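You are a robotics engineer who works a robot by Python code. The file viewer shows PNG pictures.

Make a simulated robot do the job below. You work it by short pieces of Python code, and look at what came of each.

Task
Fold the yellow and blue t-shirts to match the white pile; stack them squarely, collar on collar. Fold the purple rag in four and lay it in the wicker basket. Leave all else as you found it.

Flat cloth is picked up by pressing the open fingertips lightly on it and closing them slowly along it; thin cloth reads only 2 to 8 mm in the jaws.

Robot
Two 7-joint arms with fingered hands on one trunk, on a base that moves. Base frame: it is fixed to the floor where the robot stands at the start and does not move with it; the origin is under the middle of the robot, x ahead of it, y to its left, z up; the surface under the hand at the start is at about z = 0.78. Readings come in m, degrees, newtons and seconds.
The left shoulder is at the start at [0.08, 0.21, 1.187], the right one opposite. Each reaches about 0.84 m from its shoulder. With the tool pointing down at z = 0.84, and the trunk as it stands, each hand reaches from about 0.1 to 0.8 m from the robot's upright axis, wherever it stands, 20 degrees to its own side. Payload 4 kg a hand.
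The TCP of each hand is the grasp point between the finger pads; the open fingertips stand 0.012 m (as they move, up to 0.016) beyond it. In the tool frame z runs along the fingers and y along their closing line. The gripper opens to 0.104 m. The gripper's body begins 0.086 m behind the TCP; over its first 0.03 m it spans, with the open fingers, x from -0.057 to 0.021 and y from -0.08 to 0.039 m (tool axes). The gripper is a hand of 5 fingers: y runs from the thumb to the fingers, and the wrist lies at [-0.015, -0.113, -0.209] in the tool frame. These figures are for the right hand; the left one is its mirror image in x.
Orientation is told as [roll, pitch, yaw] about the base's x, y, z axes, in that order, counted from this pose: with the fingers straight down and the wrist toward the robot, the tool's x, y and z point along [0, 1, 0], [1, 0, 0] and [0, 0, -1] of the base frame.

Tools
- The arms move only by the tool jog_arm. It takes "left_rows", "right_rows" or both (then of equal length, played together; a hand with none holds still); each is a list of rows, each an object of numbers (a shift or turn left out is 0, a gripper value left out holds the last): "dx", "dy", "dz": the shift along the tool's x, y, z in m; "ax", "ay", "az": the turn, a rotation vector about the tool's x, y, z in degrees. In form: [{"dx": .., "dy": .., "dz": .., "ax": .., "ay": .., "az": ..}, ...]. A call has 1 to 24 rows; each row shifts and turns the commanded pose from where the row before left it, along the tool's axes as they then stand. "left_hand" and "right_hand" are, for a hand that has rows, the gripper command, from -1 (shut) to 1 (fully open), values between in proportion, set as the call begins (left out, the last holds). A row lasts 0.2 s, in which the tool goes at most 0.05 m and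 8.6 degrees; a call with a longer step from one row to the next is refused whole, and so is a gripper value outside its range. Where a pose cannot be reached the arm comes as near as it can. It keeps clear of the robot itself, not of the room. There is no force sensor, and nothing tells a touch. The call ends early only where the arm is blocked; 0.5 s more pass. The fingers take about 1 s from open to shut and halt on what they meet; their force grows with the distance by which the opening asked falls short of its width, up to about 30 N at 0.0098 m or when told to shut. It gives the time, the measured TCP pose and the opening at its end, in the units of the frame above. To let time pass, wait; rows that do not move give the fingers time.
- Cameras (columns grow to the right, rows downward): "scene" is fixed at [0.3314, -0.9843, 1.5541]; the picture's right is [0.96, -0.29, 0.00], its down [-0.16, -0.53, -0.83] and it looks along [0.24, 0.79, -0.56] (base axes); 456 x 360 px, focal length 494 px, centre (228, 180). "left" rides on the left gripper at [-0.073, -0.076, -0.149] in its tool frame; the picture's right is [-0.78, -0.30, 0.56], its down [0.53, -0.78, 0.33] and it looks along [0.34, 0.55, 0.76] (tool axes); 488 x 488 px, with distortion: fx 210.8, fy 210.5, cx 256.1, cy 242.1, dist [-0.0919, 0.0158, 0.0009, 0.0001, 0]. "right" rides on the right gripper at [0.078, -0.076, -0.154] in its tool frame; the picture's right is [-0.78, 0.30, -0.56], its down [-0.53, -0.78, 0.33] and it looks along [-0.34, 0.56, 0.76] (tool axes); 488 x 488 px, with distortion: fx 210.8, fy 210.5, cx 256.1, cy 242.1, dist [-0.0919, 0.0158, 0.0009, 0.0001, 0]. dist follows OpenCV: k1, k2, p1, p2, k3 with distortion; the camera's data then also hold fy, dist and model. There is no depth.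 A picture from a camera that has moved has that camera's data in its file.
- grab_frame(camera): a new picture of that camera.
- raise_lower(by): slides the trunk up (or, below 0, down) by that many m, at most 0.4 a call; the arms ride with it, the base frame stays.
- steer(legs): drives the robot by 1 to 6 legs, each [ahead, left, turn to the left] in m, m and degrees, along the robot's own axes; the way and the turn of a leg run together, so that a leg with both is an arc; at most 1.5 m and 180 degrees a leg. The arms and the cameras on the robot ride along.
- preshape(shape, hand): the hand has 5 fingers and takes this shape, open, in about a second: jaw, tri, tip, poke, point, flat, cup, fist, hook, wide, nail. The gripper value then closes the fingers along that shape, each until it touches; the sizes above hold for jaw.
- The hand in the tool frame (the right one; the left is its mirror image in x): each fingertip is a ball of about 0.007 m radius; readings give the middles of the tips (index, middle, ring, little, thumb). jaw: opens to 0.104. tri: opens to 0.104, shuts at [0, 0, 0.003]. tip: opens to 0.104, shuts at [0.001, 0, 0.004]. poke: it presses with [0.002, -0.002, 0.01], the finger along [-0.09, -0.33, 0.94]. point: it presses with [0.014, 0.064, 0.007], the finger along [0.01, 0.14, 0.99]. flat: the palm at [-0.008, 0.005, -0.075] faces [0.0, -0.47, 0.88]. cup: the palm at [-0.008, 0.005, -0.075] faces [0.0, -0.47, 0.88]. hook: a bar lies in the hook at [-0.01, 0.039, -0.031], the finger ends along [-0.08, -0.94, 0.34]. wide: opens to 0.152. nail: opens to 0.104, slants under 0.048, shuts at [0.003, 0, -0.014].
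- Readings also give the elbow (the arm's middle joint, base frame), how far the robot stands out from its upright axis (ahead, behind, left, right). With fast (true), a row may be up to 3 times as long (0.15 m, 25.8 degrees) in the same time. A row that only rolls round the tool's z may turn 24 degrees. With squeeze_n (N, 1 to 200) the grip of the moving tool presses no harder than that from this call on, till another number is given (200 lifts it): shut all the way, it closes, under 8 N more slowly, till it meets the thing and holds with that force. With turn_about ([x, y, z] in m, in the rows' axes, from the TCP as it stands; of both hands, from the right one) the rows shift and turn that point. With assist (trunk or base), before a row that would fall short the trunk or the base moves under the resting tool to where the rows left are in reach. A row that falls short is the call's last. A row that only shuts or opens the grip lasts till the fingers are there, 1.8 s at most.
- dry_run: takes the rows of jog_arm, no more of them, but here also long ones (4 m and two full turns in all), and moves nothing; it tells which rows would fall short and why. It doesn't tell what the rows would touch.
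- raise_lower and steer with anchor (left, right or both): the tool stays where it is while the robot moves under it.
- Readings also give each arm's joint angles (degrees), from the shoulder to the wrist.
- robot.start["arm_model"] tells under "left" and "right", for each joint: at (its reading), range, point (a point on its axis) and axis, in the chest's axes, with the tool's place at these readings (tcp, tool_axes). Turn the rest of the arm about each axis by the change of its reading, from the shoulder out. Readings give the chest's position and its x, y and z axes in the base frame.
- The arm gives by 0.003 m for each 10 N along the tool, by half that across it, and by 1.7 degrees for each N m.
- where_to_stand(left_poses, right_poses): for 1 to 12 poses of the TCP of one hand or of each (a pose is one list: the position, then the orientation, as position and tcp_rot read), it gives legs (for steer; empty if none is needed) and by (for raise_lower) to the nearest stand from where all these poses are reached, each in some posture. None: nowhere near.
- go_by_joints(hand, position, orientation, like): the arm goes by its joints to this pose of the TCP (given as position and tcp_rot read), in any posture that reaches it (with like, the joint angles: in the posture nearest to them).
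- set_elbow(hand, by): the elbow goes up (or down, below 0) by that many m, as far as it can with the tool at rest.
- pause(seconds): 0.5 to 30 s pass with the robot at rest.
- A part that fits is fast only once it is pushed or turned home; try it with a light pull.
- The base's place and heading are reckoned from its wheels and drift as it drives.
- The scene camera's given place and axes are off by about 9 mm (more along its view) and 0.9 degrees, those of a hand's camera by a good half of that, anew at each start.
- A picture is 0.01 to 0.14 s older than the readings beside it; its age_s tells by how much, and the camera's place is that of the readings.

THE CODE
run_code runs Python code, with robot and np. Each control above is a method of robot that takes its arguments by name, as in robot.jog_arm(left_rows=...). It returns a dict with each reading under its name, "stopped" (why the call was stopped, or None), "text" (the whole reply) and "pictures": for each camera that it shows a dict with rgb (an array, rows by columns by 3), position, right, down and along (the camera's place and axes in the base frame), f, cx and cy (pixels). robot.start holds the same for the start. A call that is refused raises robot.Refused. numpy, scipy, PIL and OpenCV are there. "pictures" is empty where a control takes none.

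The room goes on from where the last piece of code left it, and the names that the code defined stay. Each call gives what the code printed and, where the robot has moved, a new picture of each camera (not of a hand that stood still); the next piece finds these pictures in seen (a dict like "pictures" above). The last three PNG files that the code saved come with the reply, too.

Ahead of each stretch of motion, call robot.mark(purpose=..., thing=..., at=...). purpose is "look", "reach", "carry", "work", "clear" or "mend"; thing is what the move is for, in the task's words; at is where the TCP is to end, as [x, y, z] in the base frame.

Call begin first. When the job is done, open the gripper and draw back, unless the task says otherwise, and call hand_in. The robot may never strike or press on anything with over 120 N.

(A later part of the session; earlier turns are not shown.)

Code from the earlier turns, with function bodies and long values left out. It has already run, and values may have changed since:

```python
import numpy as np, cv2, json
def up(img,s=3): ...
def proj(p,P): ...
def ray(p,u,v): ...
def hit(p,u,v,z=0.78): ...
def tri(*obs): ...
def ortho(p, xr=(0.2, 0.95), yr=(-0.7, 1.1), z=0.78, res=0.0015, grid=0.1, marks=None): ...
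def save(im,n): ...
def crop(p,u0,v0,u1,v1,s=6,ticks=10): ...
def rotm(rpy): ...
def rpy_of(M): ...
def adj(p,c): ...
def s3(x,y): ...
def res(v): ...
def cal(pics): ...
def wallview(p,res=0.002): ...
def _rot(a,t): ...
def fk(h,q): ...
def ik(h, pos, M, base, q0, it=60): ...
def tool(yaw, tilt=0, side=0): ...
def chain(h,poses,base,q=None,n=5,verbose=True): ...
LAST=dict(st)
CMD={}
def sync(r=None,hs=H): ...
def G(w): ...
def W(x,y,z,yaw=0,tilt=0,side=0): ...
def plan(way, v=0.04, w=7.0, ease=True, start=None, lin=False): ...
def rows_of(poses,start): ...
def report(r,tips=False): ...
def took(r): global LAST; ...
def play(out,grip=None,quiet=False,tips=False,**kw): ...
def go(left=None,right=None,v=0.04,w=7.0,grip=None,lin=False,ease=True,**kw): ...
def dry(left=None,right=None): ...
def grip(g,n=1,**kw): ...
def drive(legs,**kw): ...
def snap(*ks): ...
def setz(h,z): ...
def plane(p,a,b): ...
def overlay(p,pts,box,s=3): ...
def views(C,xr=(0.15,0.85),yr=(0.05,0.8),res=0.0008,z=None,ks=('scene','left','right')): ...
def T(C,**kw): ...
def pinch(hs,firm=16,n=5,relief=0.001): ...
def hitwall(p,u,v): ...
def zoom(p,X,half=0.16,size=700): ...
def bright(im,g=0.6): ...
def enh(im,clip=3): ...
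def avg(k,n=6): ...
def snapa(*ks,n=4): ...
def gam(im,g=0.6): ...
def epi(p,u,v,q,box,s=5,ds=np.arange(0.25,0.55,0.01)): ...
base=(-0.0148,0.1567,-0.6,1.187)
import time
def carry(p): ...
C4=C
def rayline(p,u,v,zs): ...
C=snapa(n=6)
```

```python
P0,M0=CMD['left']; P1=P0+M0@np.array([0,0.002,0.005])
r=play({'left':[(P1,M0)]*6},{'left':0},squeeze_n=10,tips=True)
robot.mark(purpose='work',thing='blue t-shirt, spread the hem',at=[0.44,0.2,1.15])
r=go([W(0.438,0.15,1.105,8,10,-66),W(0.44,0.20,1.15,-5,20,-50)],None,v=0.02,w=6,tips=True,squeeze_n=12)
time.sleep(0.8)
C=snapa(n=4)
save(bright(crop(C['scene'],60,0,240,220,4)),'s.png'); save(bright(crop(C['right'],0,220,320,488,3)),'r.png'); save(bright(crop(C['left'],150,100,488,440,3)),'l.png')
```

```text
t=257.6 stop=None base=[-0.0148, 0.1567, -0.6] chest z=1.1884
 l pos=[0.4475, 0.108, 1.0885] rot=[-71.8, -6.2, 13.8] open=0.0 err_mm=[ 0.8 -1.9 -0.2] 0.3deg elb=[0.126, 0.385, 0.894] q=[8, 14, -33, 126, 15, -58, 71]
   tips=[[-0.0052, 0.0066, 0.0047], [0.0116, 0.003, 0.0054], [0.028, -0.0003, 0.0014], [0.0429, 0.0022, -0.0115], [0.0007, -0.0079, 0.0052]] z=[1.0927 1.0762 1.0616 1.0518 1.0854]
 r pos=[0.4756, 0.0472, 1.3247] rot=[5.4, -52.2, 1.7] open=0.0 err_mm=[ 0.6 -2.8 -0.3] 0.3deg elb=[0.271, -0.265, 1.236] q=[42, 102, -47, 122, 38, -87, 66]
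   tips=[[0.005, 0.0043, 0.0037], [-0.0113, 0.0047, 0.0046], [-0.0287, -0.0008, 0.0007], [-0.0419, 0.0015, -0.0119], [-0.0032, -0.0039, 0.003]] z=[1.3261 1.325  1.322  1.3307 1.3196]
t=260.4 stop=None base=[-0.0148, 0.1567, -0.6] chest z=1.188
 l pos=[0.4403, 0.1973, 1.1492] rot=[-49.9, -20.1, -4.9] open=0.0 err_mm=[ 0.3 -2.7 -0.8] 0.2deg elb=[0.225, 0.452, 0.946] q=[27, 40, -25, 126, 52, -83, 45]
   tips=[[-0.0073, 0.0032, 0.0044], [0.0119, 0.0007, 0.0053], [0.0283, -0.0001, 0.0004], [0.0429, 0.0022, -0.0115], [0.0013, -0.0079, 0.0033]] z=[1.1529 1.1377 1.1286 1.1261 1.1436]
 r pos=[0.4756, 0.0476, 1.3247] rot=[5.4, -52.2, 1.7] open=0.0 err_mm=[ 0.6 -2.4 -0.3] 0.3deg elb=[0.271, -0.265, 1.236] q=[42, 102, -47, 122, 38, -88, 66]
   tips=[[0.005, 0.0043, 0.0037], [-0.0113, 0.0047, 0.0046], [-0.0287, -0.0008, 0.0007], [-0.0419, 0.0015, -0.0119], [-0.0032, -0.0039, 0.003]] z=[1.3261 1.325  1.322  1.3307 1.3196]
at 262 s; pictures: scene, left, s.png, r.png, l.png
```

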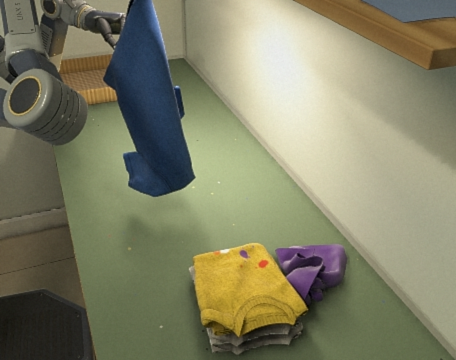

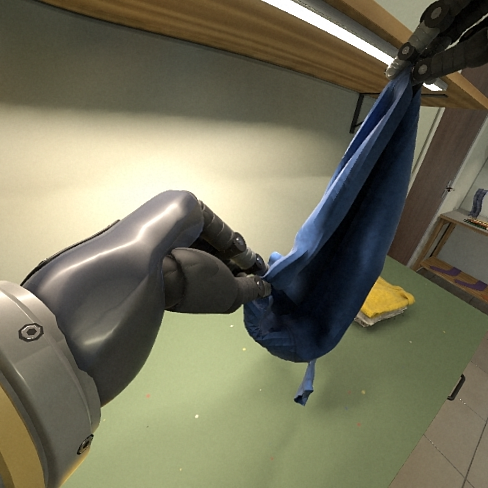

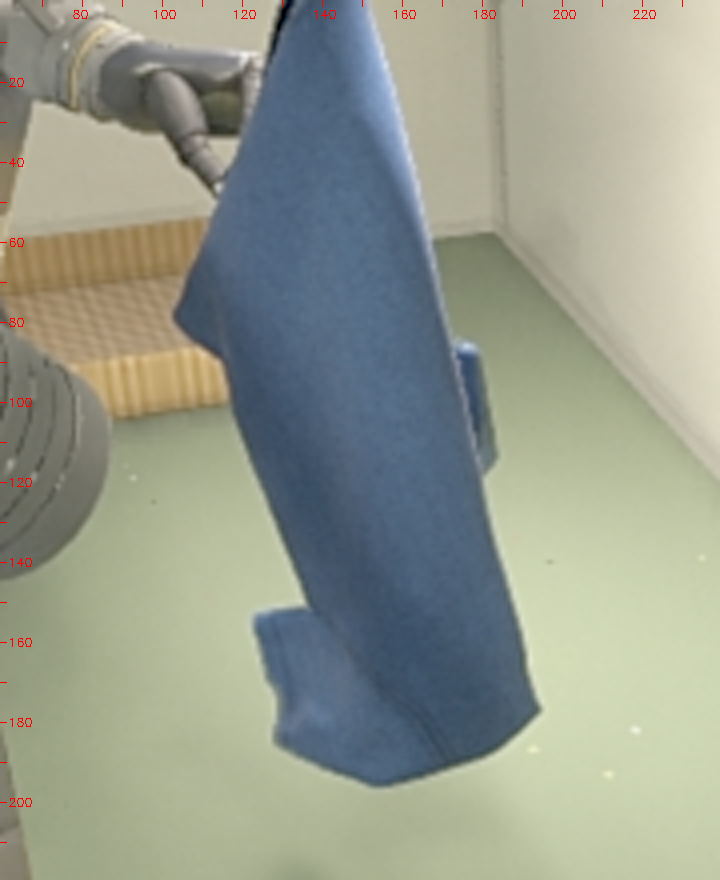

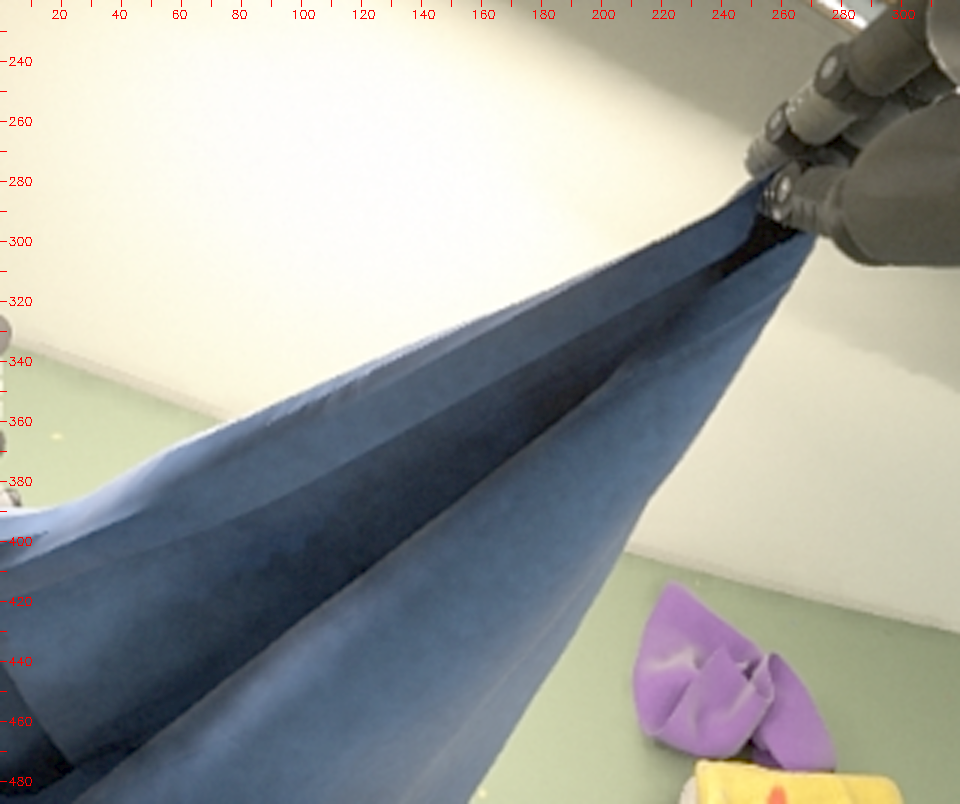

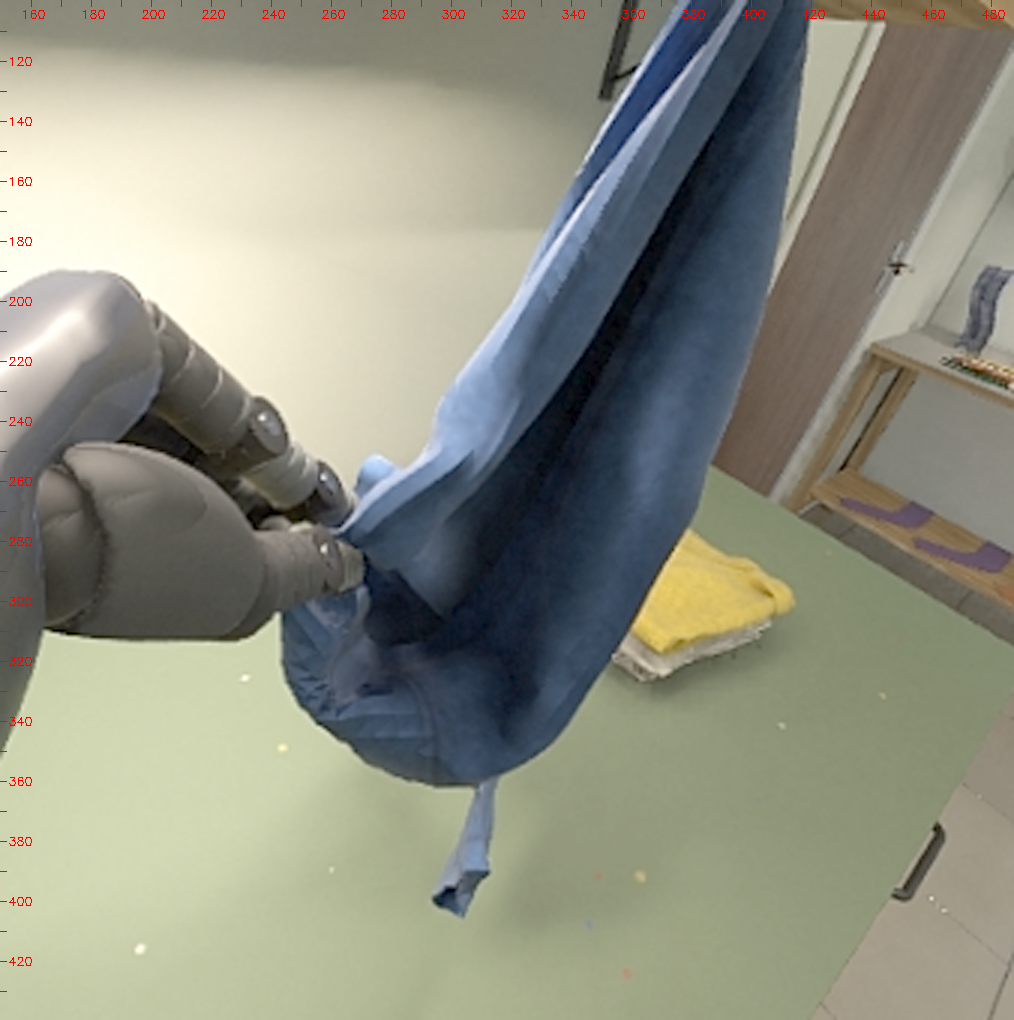

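```python
L2=[(0.46,0.25,1.20,-14,30,-34),(0.49,0.295,1.27,-24,42,-12)]; R2=[(0.465,0.045,1.305,2,50,6),(0.45,0.045,1.275,2,46,8)]
print([round(float(np.linalg.norm(np.array(a[:3])-b[:3])),3) for a,b in zip(L2,R2)])
chain('right',R2,base,np.array(LAST['right_joint angles']),n=6)
r=go([W(*p) for p in L2],[W(*p) for p in R2],v=0.022,w=7,tips=True)
time.sleep(1.0)
C=snapa(n=4)
save(bright(crop(C['scene'],60,0,240,220,4)),'s.png'); save(bright(crop(C['right'],0,180,320,488,3)),'r.png'); save(bright(crop(C['left'],190,150,488,488,3)),'l.png')
```

```text
[0.23, 0.253]
r [4.6e-01 4.0e-02 1.3e+00 2.0e+00 5.0e+01 6.0e+00] err 0.000 [ 43. 100. -47. 125.  40. -89.  67.] elb [ 0.27 -0.27  1.23] wr [0.24 0.   1.35]
r [4.50e-01 4.00e-02 1.27e+00 2.00e+00 4.60e+01 8.00e+00] err 0.000 [ 44.  97. -47. 129.  43. -90.  68.] elb [ 0.27 -0.28  1.21] wr [ 0.23 -0.01  1.34]
t=264.4 stop=None base=[-0.0148, 0.1567, -0.6] chest z=1.1878
 l pos=[0.4904, 0.2928, 1.2696] rot=[-11.6, -42.0, -24.2] open=0.0 err_mm=[ 0.4 -2.2 -0.4] 0.3deg elb=[0.29, 0.525, 1.059] q=[35, 68, -19, 114, 61, -85, 18]
   tips=[[-0.0073, 0.0032, 0.0044], [0.0119, 0.0007, 0.0053], [0.0283, -0.0001, 0.0004], [0.0429, 0.0022, -0.0115], [0.0013, -0.0079, 0.0033]] z=[1.2696 1.2644 1.265  1.273  1.2617]
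 r pos=[0.4507, 0.0432, 1.2748] rot=[8.2, -46.1, 1.9] open=0.0 err_mm=[ 0.7 -1.8 -0.2] 0.2deg elb=[0.264, -0.276, 1.2041] q=[44, 96, -46, 129, 43, -90, 67]
   tips=[[0.005, 0.0043, 0.0037], [-0.0113, 0.0047, 0.0046], [-0.0287, -0.0008, 0.0007], [-0.0419, 0.0015, -0.0119], [-0.0032, -0.0039, 0.003]] z=[1.2759 1.2739 1.2709 1.2799 1.2696]
at 269 s; pictures: scene, right, left, s.png, r.png, l.png
```

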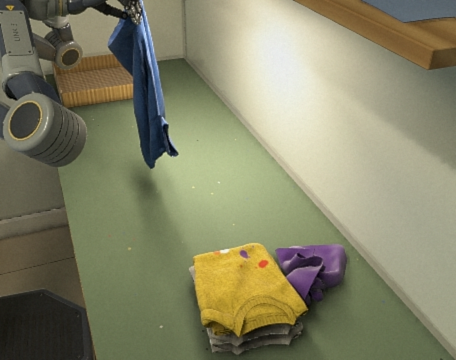

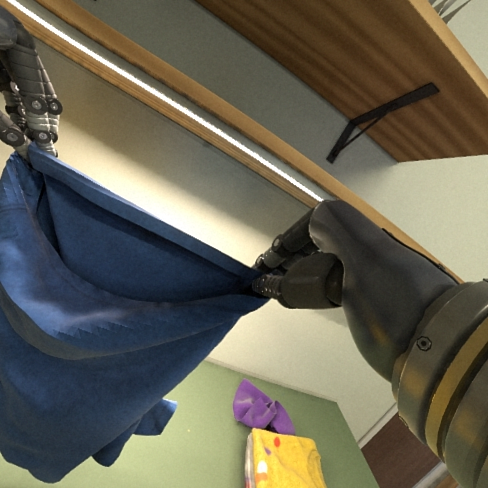

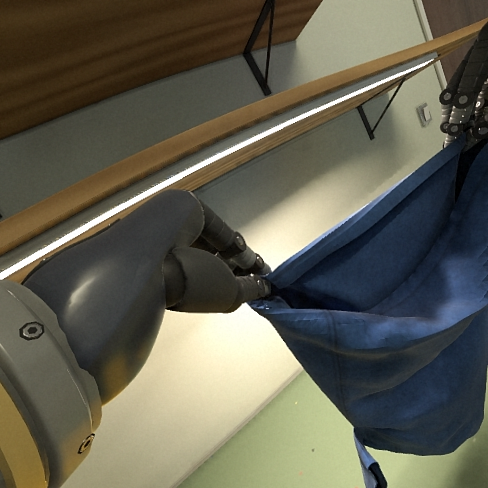

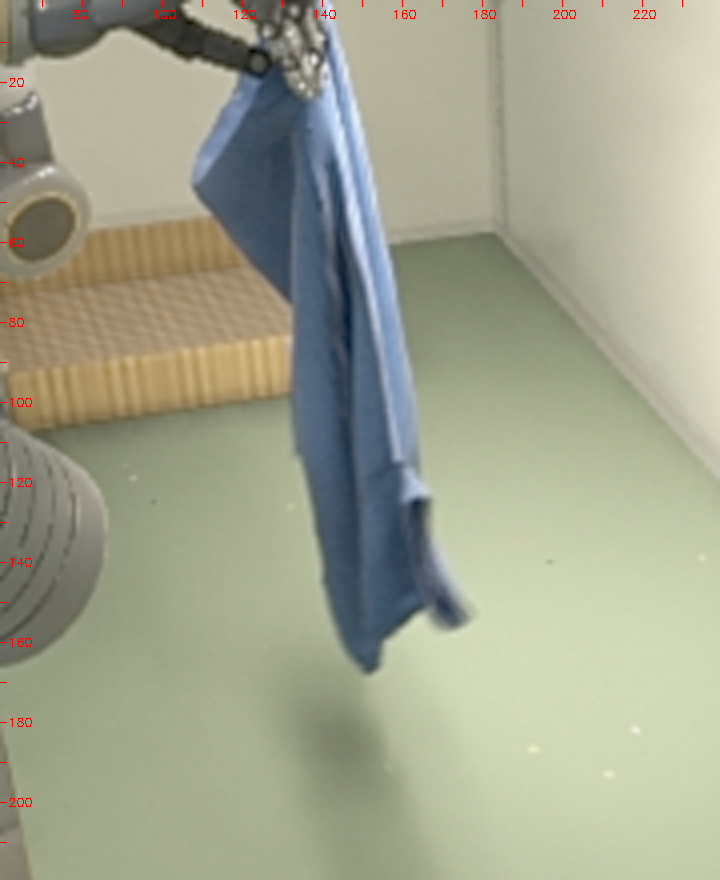

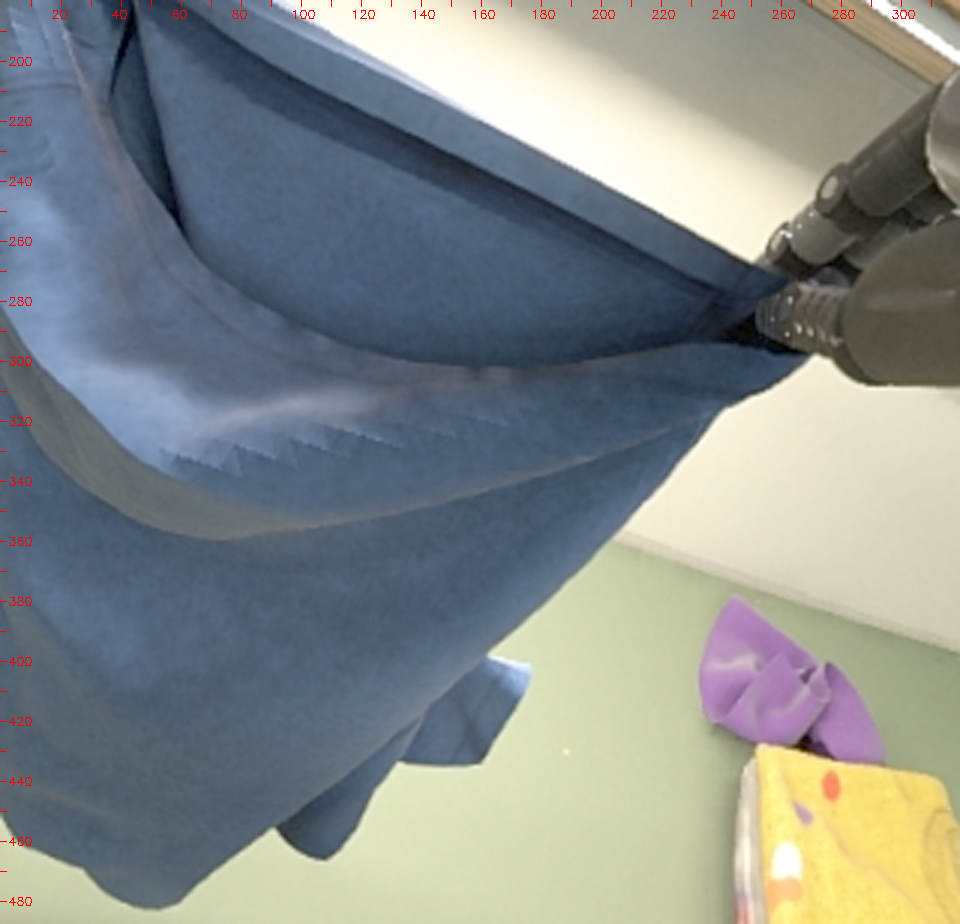

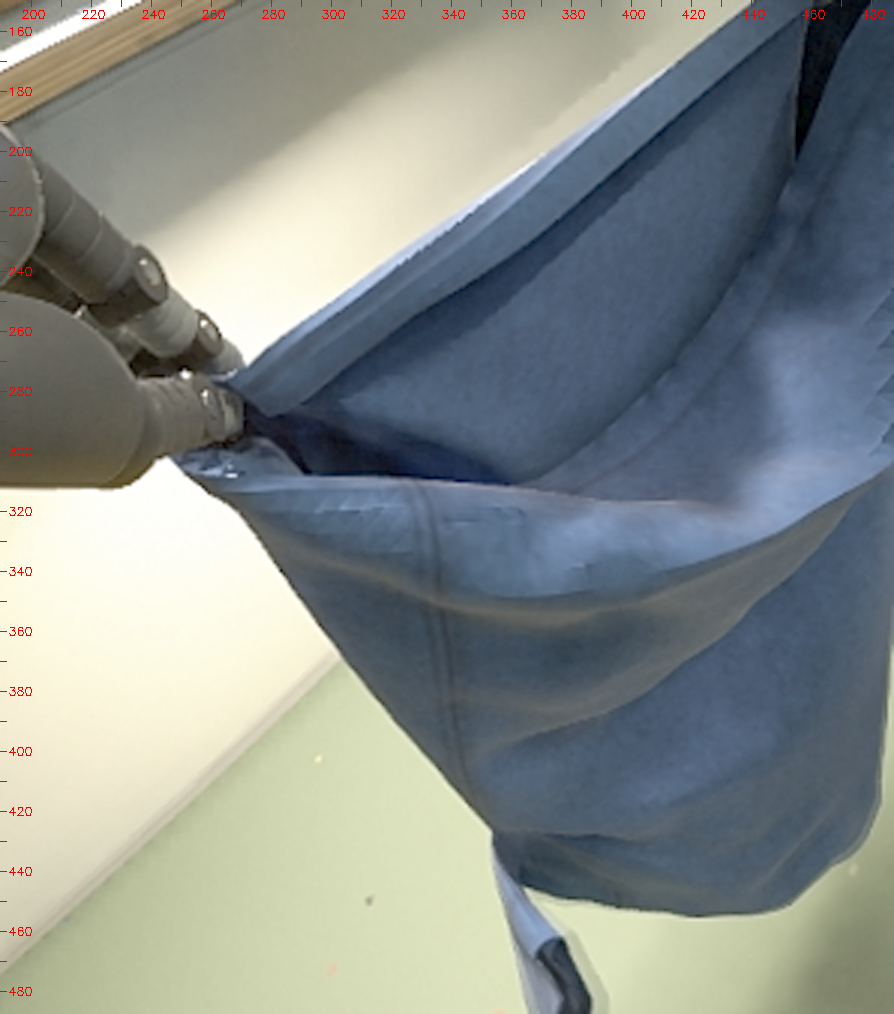

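```python
b2=(-0.05,0.307,-0.6,1.187); dxy=np.array([b2[0]-base[0],b2[1]-base[1]])
def sh(p): return (p[0]+dxy[0],p[1]+dxy[1])+tuple(p[2:])
Rl=[sh(R2[1]),(0.38,0.33,1.27,18,42,15),(0.35,0.46,1.26,34,38,20),(0.335,0.47,1.22,34,34,20),(0.33,0.38,1.12,22,25,18),(0.33,0.27,1.01,5,18,15),(0.33,0.16,0.90,-15,10,10),(0.33,0.08,0.835,-28,5,5),(0.33,0.03,0.815,-35,5,0)]
Ll=[sh(L2[1]),(0.53,0.53,1.27,-40,42,-5),(0.588,0.545,1.26,-60,38,0),(0.587,0.495,1.22,-66,35,0),(0.583,0.38,1.12,-70,30,0),(0.583,0.27,1.01,-70,26,0),(0.583,0.16,0.90,-70,22,0),(0.583,0.08,0.835,-70,20,5),(0.583,0.03,0.815,-70,20,8)]
print([round(float(np.linalg.norm(np.array(a[:3])-b[:3])),3) for a,b in zip(Ll,Rl)])
np.set_printoptions(suppress=True)
chain('right',Rl,b2,np.array(LAST['right_joint angles']),n=6); chain('left',Ll,b2,np.array(LAST['left_joint angles']),n=6)
```

```text
[0.253, 0.25, 0.253, 0.253, 0.253, 0.253, 0.253, 0.253, 0.253]
r [ 0.41  0.2   1.27  2.   46.    8.  ] err 0.000 [ 44.  96. -46. 129.  43. -91.  68.] elb [ 0.23 -0.12  1.21] wr [0.19 0.14 1.34]
r [ 0.38  0.33  1.27 18.   42.   15.  ] err 0.000 [ 27.  97. -50. 124.  46. -83.  71.] elb [ 0.29 -0.06  1.21] wr [0.19 0.2  1.34]
r [ 0.35  0.46  1.26 34.   38.   20.  ] err 0.000 [ 10.  95. -56. 111.  48. -69.  68.] elb [0.32 0.02 1.2 ] wr [0.23 0.27 1.34]
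r [ 0.34  0.47  1.22 34.   34.   20.  ] err 0.000 [  8.  92. -61. 114.  45. -71.  72.] elb [0.33 0.04 1.19] wr [0.22 0.29 1.32]
r [ 0.33  0.38  1.12 22.   25.   18.  ] err 0.000 [ 19.  84. -69. 129.  39. -83.  83.] elb [ 0.3  -0.02  1.15] wr [0.19 0.24 1.25]
r [ 0.33  0.27  1.01  5.   18.   15.  ] err 0.000 [ 38.  72. -93. 140.  21. -90.  93.] elb [ 0.24 -0.1   1.1 ] wr [0.17 0.19 1.16]
r [  0.33   0.16   0.9  -15.    10.    10.  ] err 0.000 [  58.   66. -120.  136.    5.  -88.  103.] elb [ 0.16 -0.15  1.08] wr [0.17 0.15 1.08]
r [  0.33   0.08   0.84 -28.     5.     5.  ] err 0.000 [  69.   67. -128.  127.    5.  -83.  107.] elb [ 0.11 -0.17  1.08] wr [0.2  0.11 1.03]
r [  0.33   0.03   0.82 -35.     5.     0.  ] err 0.000 [  72.   67. -129.  123.    7.  -84.  108.] elb [ 0.1  -0.18  1.08] wr [0.21 0.09 1.01]
l [  0.45   0.45   1.27 -24.    42.   -12.  ] err 0.000 [ 35.  68. -19. 113.  61. -85.  17.] elb [0.25 0.68 1.06] wr [0.28 0.59 1.34]
l [  0.53   0.53   1.27 -40.    42.    -5.  ] err 0.000 [ 38.  72. -13.  83.  79. -83. -18.] elb [0.25 0.69 1.08] wr [0.38 0.7  1.35]
l [  0.59   0.55   1.26 -60.    38.     0.  ] err 0.000 [ 32.  86. -13.  46.  89. -92. -48.] elb [0.29 0.68 1.15] wr [0.49 0.74 1.35]
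l [  0.59   0.5    1.22 -66.    35.     0.  ] err 0.000 [ 28.  82. -16.  49.  89. -92. -50.] elb [0.29 0.66 1.13] wr [0.51 0.7  1.33]
l [  0.58   0.38   1.12 -70.    30.     0.  ] err 0.000 [ 19.  69. -23.  60.  83. -83. -49.] elb [0.29 0.61 1.06] wr [0.53 0.58 1.24]
l [  0.58   0.27   1.01 -70.    26.     0.  ] err 0.000 [  8.  59. -30.  60.  74. -69. -49.] elb [0.28 0.56 1.02] wr [0.53 0.46 1.15]
l [  0.58   0.16   0.9  -70.    22.     0.  ] err 0.000 [ -8.  58. -33.  41.  72. -52. -55.] elb [0.28 0.49 1.01] wr [0.53 0.34 1.05]
l [  0.58   0.08   0.84 -70.    20.     5.  ] err 0.000 [-24.  63. -30.  18.  76. -36. -67.] elb [0.28 0.42 1.04] wr [0.52 0.25 0.99]
l [  0.58   0.03   0.82 -70.    20.     8.  ] err 0.012 [-33.  68. -25.   3.  82. -26. -78.] elb [0.26 0.37 1.06] wr [0.5  0.2  0.97]
at 269 s; pictures: none, as the robot has not moved
```

```python
def pair(rx,ry,z,azd,d=0.248): return (rx+d*np.cos(np.radians(azd)),ry+d*np.sin(np.radians(azd)),z)
Rl=[(0.40,0.22,1.275,24,42,12),(0.35,0.40,1.262,44,36,16),(0.335,0.445,1.225,48,32,16),(0.33,0.385,1.13,42,25,15),(0.325,0.28,1.02,34,17,12),(0.322,0.175,0.915,24,10,8),(0.32,0.095,0.845,17,5,4),(0.32,0.03,0.815,12,4,0)]
azs=[58,26,14,9,7,5,4,3]; Ly=[(-36,42,-6),(-54,38,0),(-62,35,0),(-66,30,0),(-68,24,0),(-68,18,0),(-68,14,0),(-68,12,0)]
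Ll=[pair(p[0],p[1],p[2],a)+o for p,a,o in zip(Rl,azs,Ly)]
chain('right',[R2[1]]+Rl,base,np.array(LAST['right_joint angles']),n=6); chain('left',[L2[1]]+Ll,base,np.array(LAST['left_joint angles']),n=6)
dry([W(*p) for p in Ll],[W(*p) for p in Rl])
```

```text
r [ 0.45  0.04  1.27  2.   46.    8.  ] err 0.000 [ 44.  96. -46. 129.  43. -91.  68.] elb [ 0.27 -0.27  1.21] wr [ 0.23 -0.01  1.34]
r [ 0.4   0.22  1.27 24.   42.   12.  ] err 0.000 [ 20. 101. -52. 121.  46. -83.  72.] elb [ 0.34 -0.17  1.23] wr [0.22 0.08 1.35]
r [ 0.35  0.4   1.26 44.   36.   16.  ] err 0.000 [ -5. 100. -62.  99.  48. -66.  66.] elb [ 0.36 -0.05  1.23] wr [0.25 0.2  1.35]
r [ 0.34  0.44  1.23 48.   32.   16.  ] err 0.000 [-13.  98. -67.  93.  48. -62.  64.] elb [ 0.36 -0.01  1.22] wr [0.25 0.25 1.33]
r [ 0.33  0.38  1.13 42.   25.   15.  ] err 0.000 [ -5.  90. -73. 107.  42. -70.  75.] elb [ 0.37 -0.05  1.18] wr [0.24 0.21 1.26]
r [ 0.32  0.28  1.02 34.   17.   12.  ] err 0.000 [ 10.  80. -87. 124.  32. -77.  83.] elb [ 0.35 -0.13  1.13] wr [0.22 0.14 1.18]
r [ 0.32  0.18  0.92 24.   10.    8.  ] err 0.000 [  28.   70. -110.  131.   16.  -77.   90.] elb [ 0.31 -0.21  1.09] wr [0.21 0.07 1.1 ]
r [ 0.32  0.1   0.84 17.    5.    4.  ] err 0.000 [  43.   69. -128.  130.    6.  -72.   94.] elb [ 0.26 -0.26  1.09] wr [0.2  0.03 1.04]
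r [ 0.32  0.03  0.82 12.    4.    0.  ] err 0.000 [  53.   72. -139.  129.   -2.  -69.   98.] elb [ 0.23 -0.3   1.11] wr [ 0.2  -0.01  1.02]
l [  0.49   0.3    1.27 -24.    42.   -12.  ] err 0.000 [ 35.  68. -19. 113.  61. -85.  17.] elb [0.29 0.53 1.06] wr [0.31 0.44 1.34]
l [  0.53   0.43   1.27 -36.    42.    -6.  ] err 0.000 [ 44.  71. -10.  86.  82. -88. -17.] elb [0.27 0.56 1.07] wr [0.37 0.59 1.35]
l [  0.57   0.51   1.26 -54.    38.     0.  ] err 0.000 [ 45.  85.  -9.  47.  90. -99. -49.] elb [0.28 0.58 1.14] wr [0.46 0.69 1.36]
l [  0.58   0.5    1.23 -62.    35.     0.  ] err 0.000 [  43.   86.  -11.   38.   91. -105.  -59.] elb [0.29 0.57 1.15] wr [0.49 0.7  1.33]
l [  0.57   0.42   1.13 -66.    30.     0.  ] err 0.000 [  38.   70.  -16.   58.   87. -101.  -56.] elb [0.29 0.54 1.07] wr [0.51 0.62 1.25]
l [  0.57   0.31   1.02 -68.    24.     0.  ] err 0.000 [ 30.  53. -24.  72.  78. -90. -54.] elb [0.27 0.49 0.99] wr [0.51 0.49 1.16]
l [  0.57   0.2    0.92 -68.    18.     0.  ] err 0.000 [ 19.  44. -32.  72.  66. -75. -52.] elb [0.25 0.44 0.96] wr [0.52 0.36 1.08]
l [  0.57   0.11   0.84 -68.    14.     0.  ] err 0.000 [  8.  43. -37.  63.  61. -62. -49.] elb [0.26 0.4  0.96] wr [0.52 0.27 1.02]
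l [  0.57   0.04   0.82 -68.    12.     0.  ] err 0.000 [ -4.  46. -38.  52.  59. -53. -46.] elb [0.28 0.36 0.97] wr [0.52 0.19 1.  ]
every row is in reach
left fingertips at the last pose, as now bent (base frame): [[0.565, 0.036, 0.812], [0.581, 0.044, 0.81], [0.595, 0.052, 0.815], [0.609, 0.058, 0.827], [0.567, 0.049, 0.809]]
right fingertips at the last pose, as now bent (base frame): [[0.324, 0.035, 0.811], [0.328, 0.018, 0.811], [0.327, 0.001, 0.814], [0.331, -0.012, 0.827], [0.318, 0.025, 0.812]]
at 269 s; pictures: scene
```

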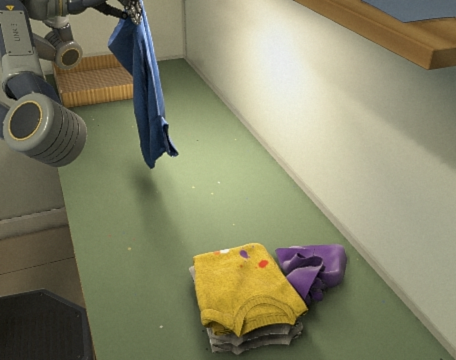

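```python
for rr in [(50,482),(105,466)]:
    print(T(C,s=(152,167),r=rr))
print(T(C,l=(425,454),r=(50,482)), T(C,s=(175,155),r=(160,434)))
print([hit(C['right'],50,482,z).round(3) for z in (0.82,0.85,0.88)])
```

```text
(array([0.4698, 0.1297, 0.8535]), [0.0009, 0.0009])
(array([0.4704, 0.0717, 0.8946]), [0.0079, 0.0079])
(array([0.5844, 0.1496, 0.5706]), [0.0006, 0.0006]) (array([0.5125, 0.0192, 0.9473]), [0.0016, 0.0016])
[array([0.482, 0.132, 0.82 ]), array([0.47, 0.13, 0.85]), array([0.458, 0.128, 0.88 ])]
at 269 s; pictures: none, as the robot has not moved
```

```python
Rl=[(0.40,0.22,1.255,24,42,12),(0.35,0.40,1.24,46,36,16),(0.335,0.46,1.228,52,33,16),(0.33,0.42,1.185,50,30,16),(0.328,0.345,1.11,44,24,14),(0.325,0.26,1.02,38,17,12),(0.322,0.16,0.915,30,10,8),(0.32,0.085,0.85,24,5,4),(0.32,0.025,0.822,20,4,0)]
azs=[58,26,13,9,7,6,5,4,3]; Ly=[(-36,45,-6),(-52,44,0),(-58,42,0),(-62,36,0),(-66,30,0),(-68,24,0),(-68,18,0),(-68,14,0),(-68,12,0)]
Ll=[pair(p[0],p[1],p[2],a)+o for p,a,o in zip(Rl,azs,Ly)]
robot.mark(purpose='carry',thing='blue t-shirt, lay it face down on the counter',at=[0.32,0.025,0.822])
r=go([W(*p) for p in Ll[:3]],[W(*p) for p in Rl[:3]],v=0.022,w=5,tips=True)
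time.sleep(1.0)
C=snapa(n=3)
save(bright(crop(C['scene'],0,0,240,220,4)),'s.png')
```

```text
t=273.6 stop=None base=[-0.0148, 0.1567, -0.6] chest z=1.1883
 l pos=[0.5766, 0.5149, 1.2283] rot=[0.3, -41.9, -58.2] open=0.0 err_mm=[-0.  -0.9  0.3] 0.2deg elb=[0.28, 0.57, 1.121] q=[44, 81, -7, 45, 92, -101, -56]
   tips=[[-0.0058, 0.0031, 0.0031], [0.0119, 0.0007, 0.0053], [0.0283, -0.0001, 0.0004], [0.0429, 0.0022, -0.0115], [0.0013, -0.0079, 0.0033]] z=[1.228  1.2249 1.228  1.2385 1.2206]
 r pos=[0.3349, 0.4589, 1.2274] rot=[15.8, -33.0, 52.2] open=0.0 err_mm=[-0.1 -1.1 -0.6] 0.2deg elb=[0.359, -0.009, 1.217] q=[-13, 97, -67, 91, 51, -57, 59]
   tips=[[0.005, 0.0043, 0.0037], [-0.0116, 0.0059, 0.0053], [-0.0287, -0.0008, 0.0007], [-0.0419, 0.0015, -0.0119], [-0.0041, -0.0043, 0.0032]] z=[1.2279 1.2237 1.2198 1.2283 1.2215]
at 279 s; pictures: scene, right, left, s.png
```

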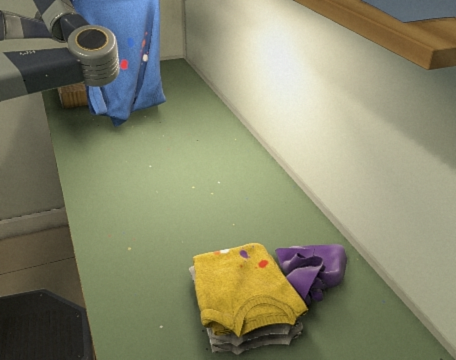

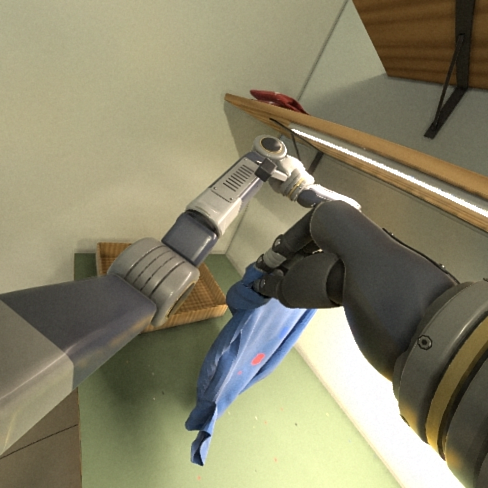

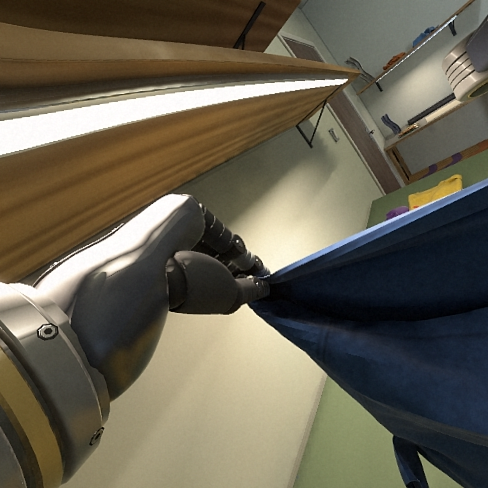

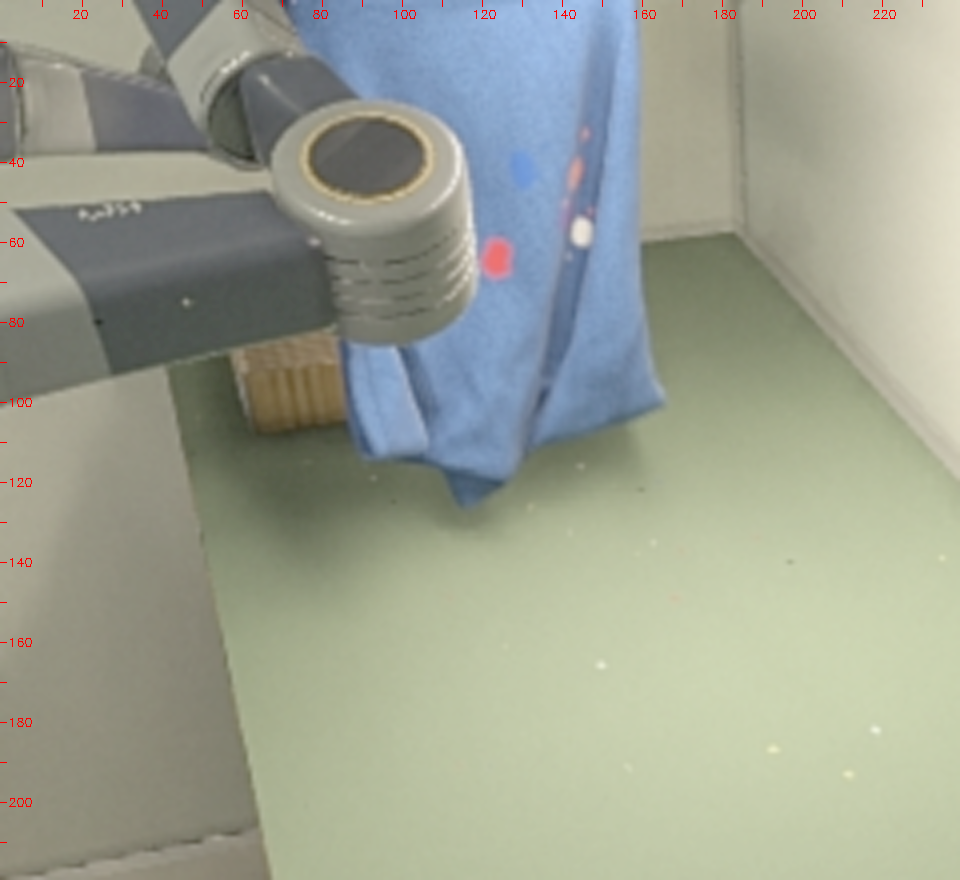

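```python
r=go([W(*p) for p in Ll[3:]],[W(*p) for p in Rl[3:]],v=0.03,w=6,tips=True)
time.sleep(0.5)
C=snapa(n=3)
save(bright(crop(C['scene'],40,70,280,240,4)),'s.png'); save(bright(crop(C['right'],0,0,488,488,2)),'r.png'); save(bright(crop(C['left'],0,0,488,488,2)),'l.png')
```

```text
t=284.4 stop=None base=[-0.0148, 0.1567, -0.6] chest z=1.1881
 l pos=[0.5684, 0.0361, 0.823] rot=[0.0, -12.1, -68.1] open=0.0 err_mm=[ 0.7 -1.9  1. ] 0.1deg elb=[0.279, 0.36, 0.973] q=[-4, 47, -37, 52, 58, -54, -44]
   tips=[[-0.0064, 0.0041, 0.0044], [0.0119, 0.0007, 0.0053], [0.0283, -0.0001, 0.0004], [0.0429, 0.0022, -0.0115], [0.0013, -0.0079, 0.0033]] z=[0.8196 0.818  0.8226 0.8347 0.8181]
 r pos=[0.3203, 0.0226, 0.8222] rot=[0.1, -4.0, 20.2] open=0.0 err_mm=[ 0.3 -2.4  0.2] 0.2deg elb=[0.171, -0.322, 1.109] q=[64, 72, -137, 130, 0, -56, 81]
   tips=[[0.0047, 0.0046, 0.0057], [-0.0116, 0.0059, 0.0053], [-0.0287, -0.0008, 0.0007], [-0.0419, 0.0015, -0.0119], [-0.0027, -0.0031, 0.0036]] z=[0.8168 0.8173 0.8214 0.8341 0.8184]
at 285 s; pictures: scene, right, left, s.png, r.png, l.png
```

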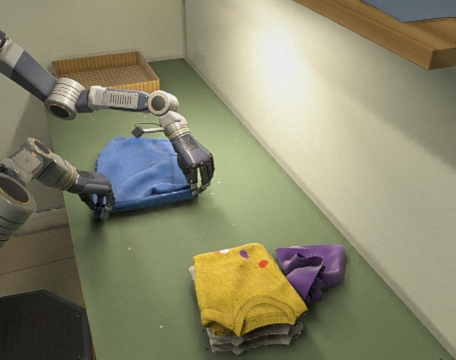

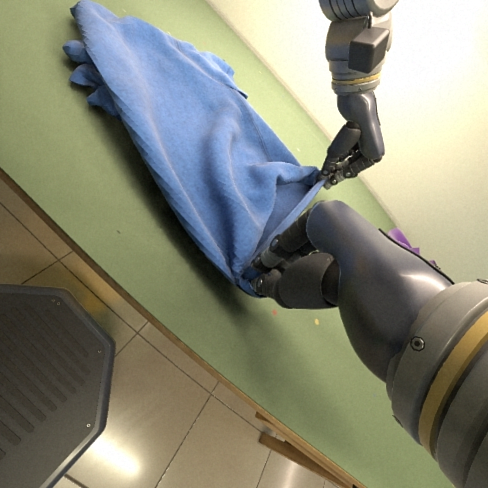

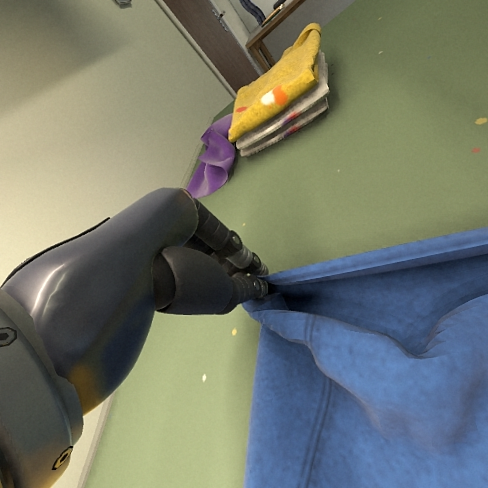

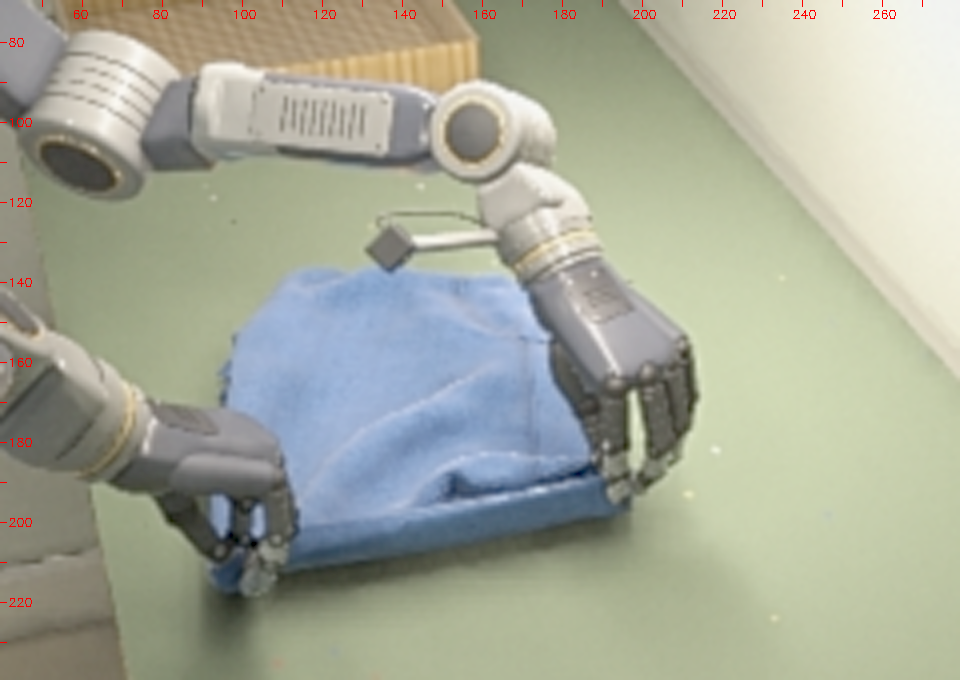

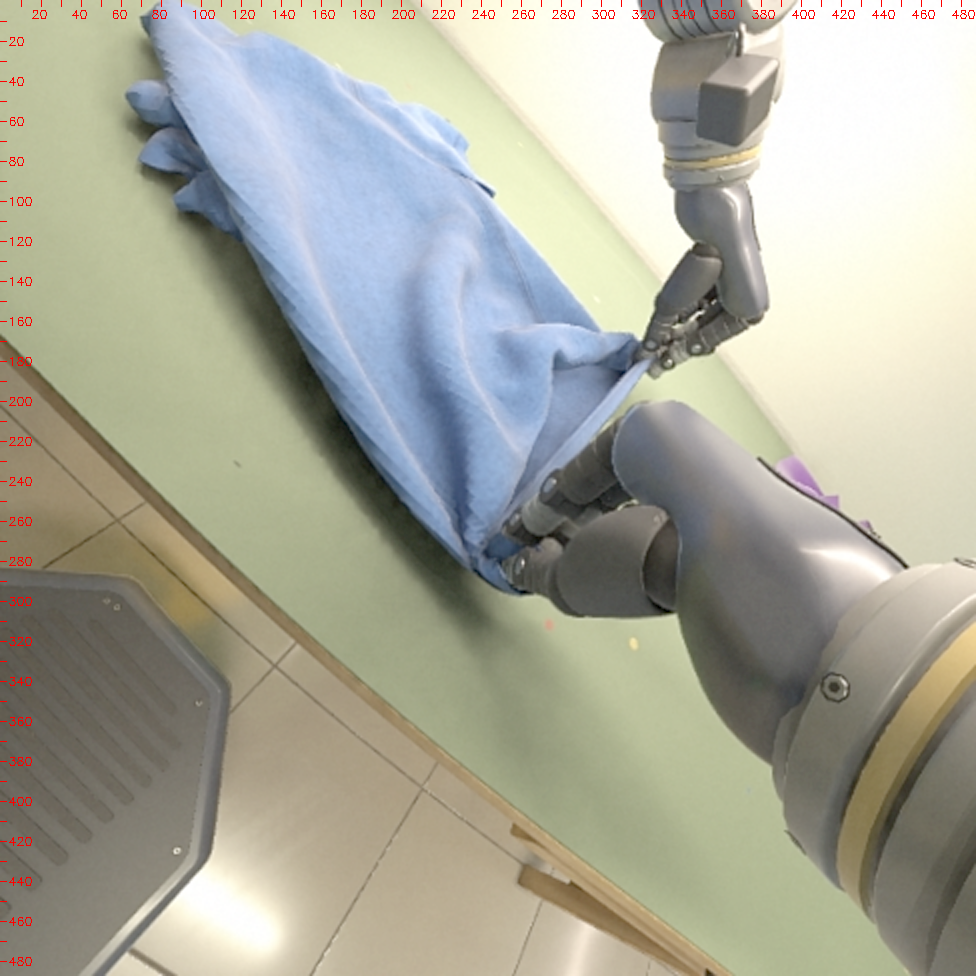

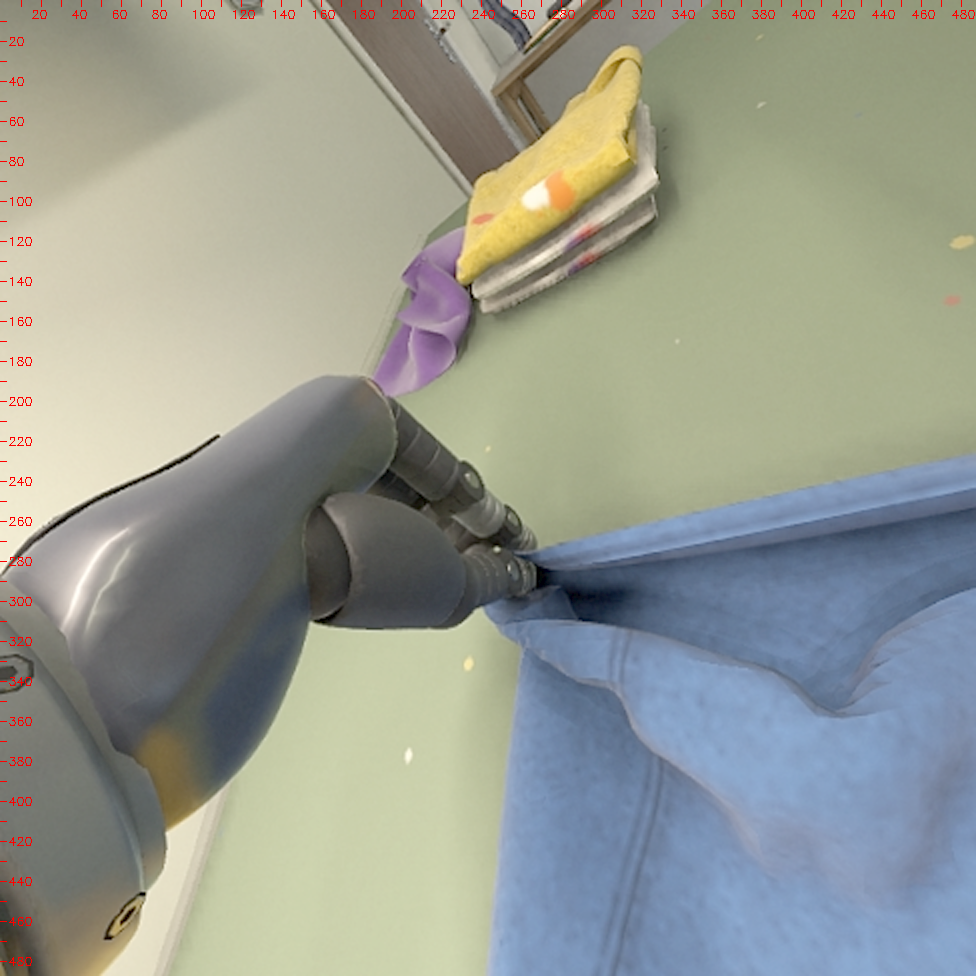

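```python
robot.mark(purpose='clear',thing='blue t-shirt',at=[0.33,0.03,0.92])
r=go([W(0.572,0.03,0.806,-68,12)],[W(0.318,0.017,0.806,12,4)],v=0.02,w=6,quiet=True)
r=grip({'left':0.022,'right':0.022},n=3,quiet=True)
r=go([W(0.573,0.028,0.845,-68,12),W(0.59,0.17,0.96,-55,22)],[W(0.318,0.018,0.845,14,4),W(0.35,0.07,0.94,58,22)],v=0.03,w=7,tips=True)
time.sleep(0.5)
C=snapa(n=4)
save(bright(crop(C['scene'],40,70,280,240,4)),'s.png'); save(bright(crop(C['right'],0,0,488,488,2)),'r.png'); save(bright(crop(C['left'],0,0,488,488,2)),'l.png')
```

```text
t=289.5 stop=None base=[-0.0148, 0.1567, -0.6] chest z=1.1878
 l pos=[0.5909, 0.1684, 0.9608] rot=[0.2, -21.8, -55.1] open=0.0226 err_mm=[ 0.9 -1.6  0.8] 0.3deg elb=[0.257, 0.427, 0.961] q=[16, 44, -32, 80, 56, -67, -33]
   tips=[[-0.0067, 0.0186, 0.0039], [0.0112, 0.0175, 0.0046], [0.0268, 0.0179, -0.0003], [0.0422, 0.0209, -0.0119], [-0.0009, -0.0182, 0.003]] z=[0.9641 0.9631 0.9678 0.9797 0.9513]
 r pos=[0.3504, 0.0671, 0.9401] rot=[0.0, -22.0, 58.1] open=0.0233 err_mm=[ 0.4 -2.9  0.1] 0.1deg elb=[0.153, -0.335, 1.238] q=[68, 98, -122, 128, 8, -3, 68]
   tips=[[0.0054, 0.0182, 0.004], [-0.0108, 0.018, 0.0041], [-0.0275, 0.0191, 0.0006], [-0.0429, 0.0208, -0.0112], [-0.0003, -0.0187, 0.0032]] z=[0.9432 0.943  0.9467 0.9583 0.9301]
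at 290 s; pictures: scene, right, left, s.png, r.png, l.png
```

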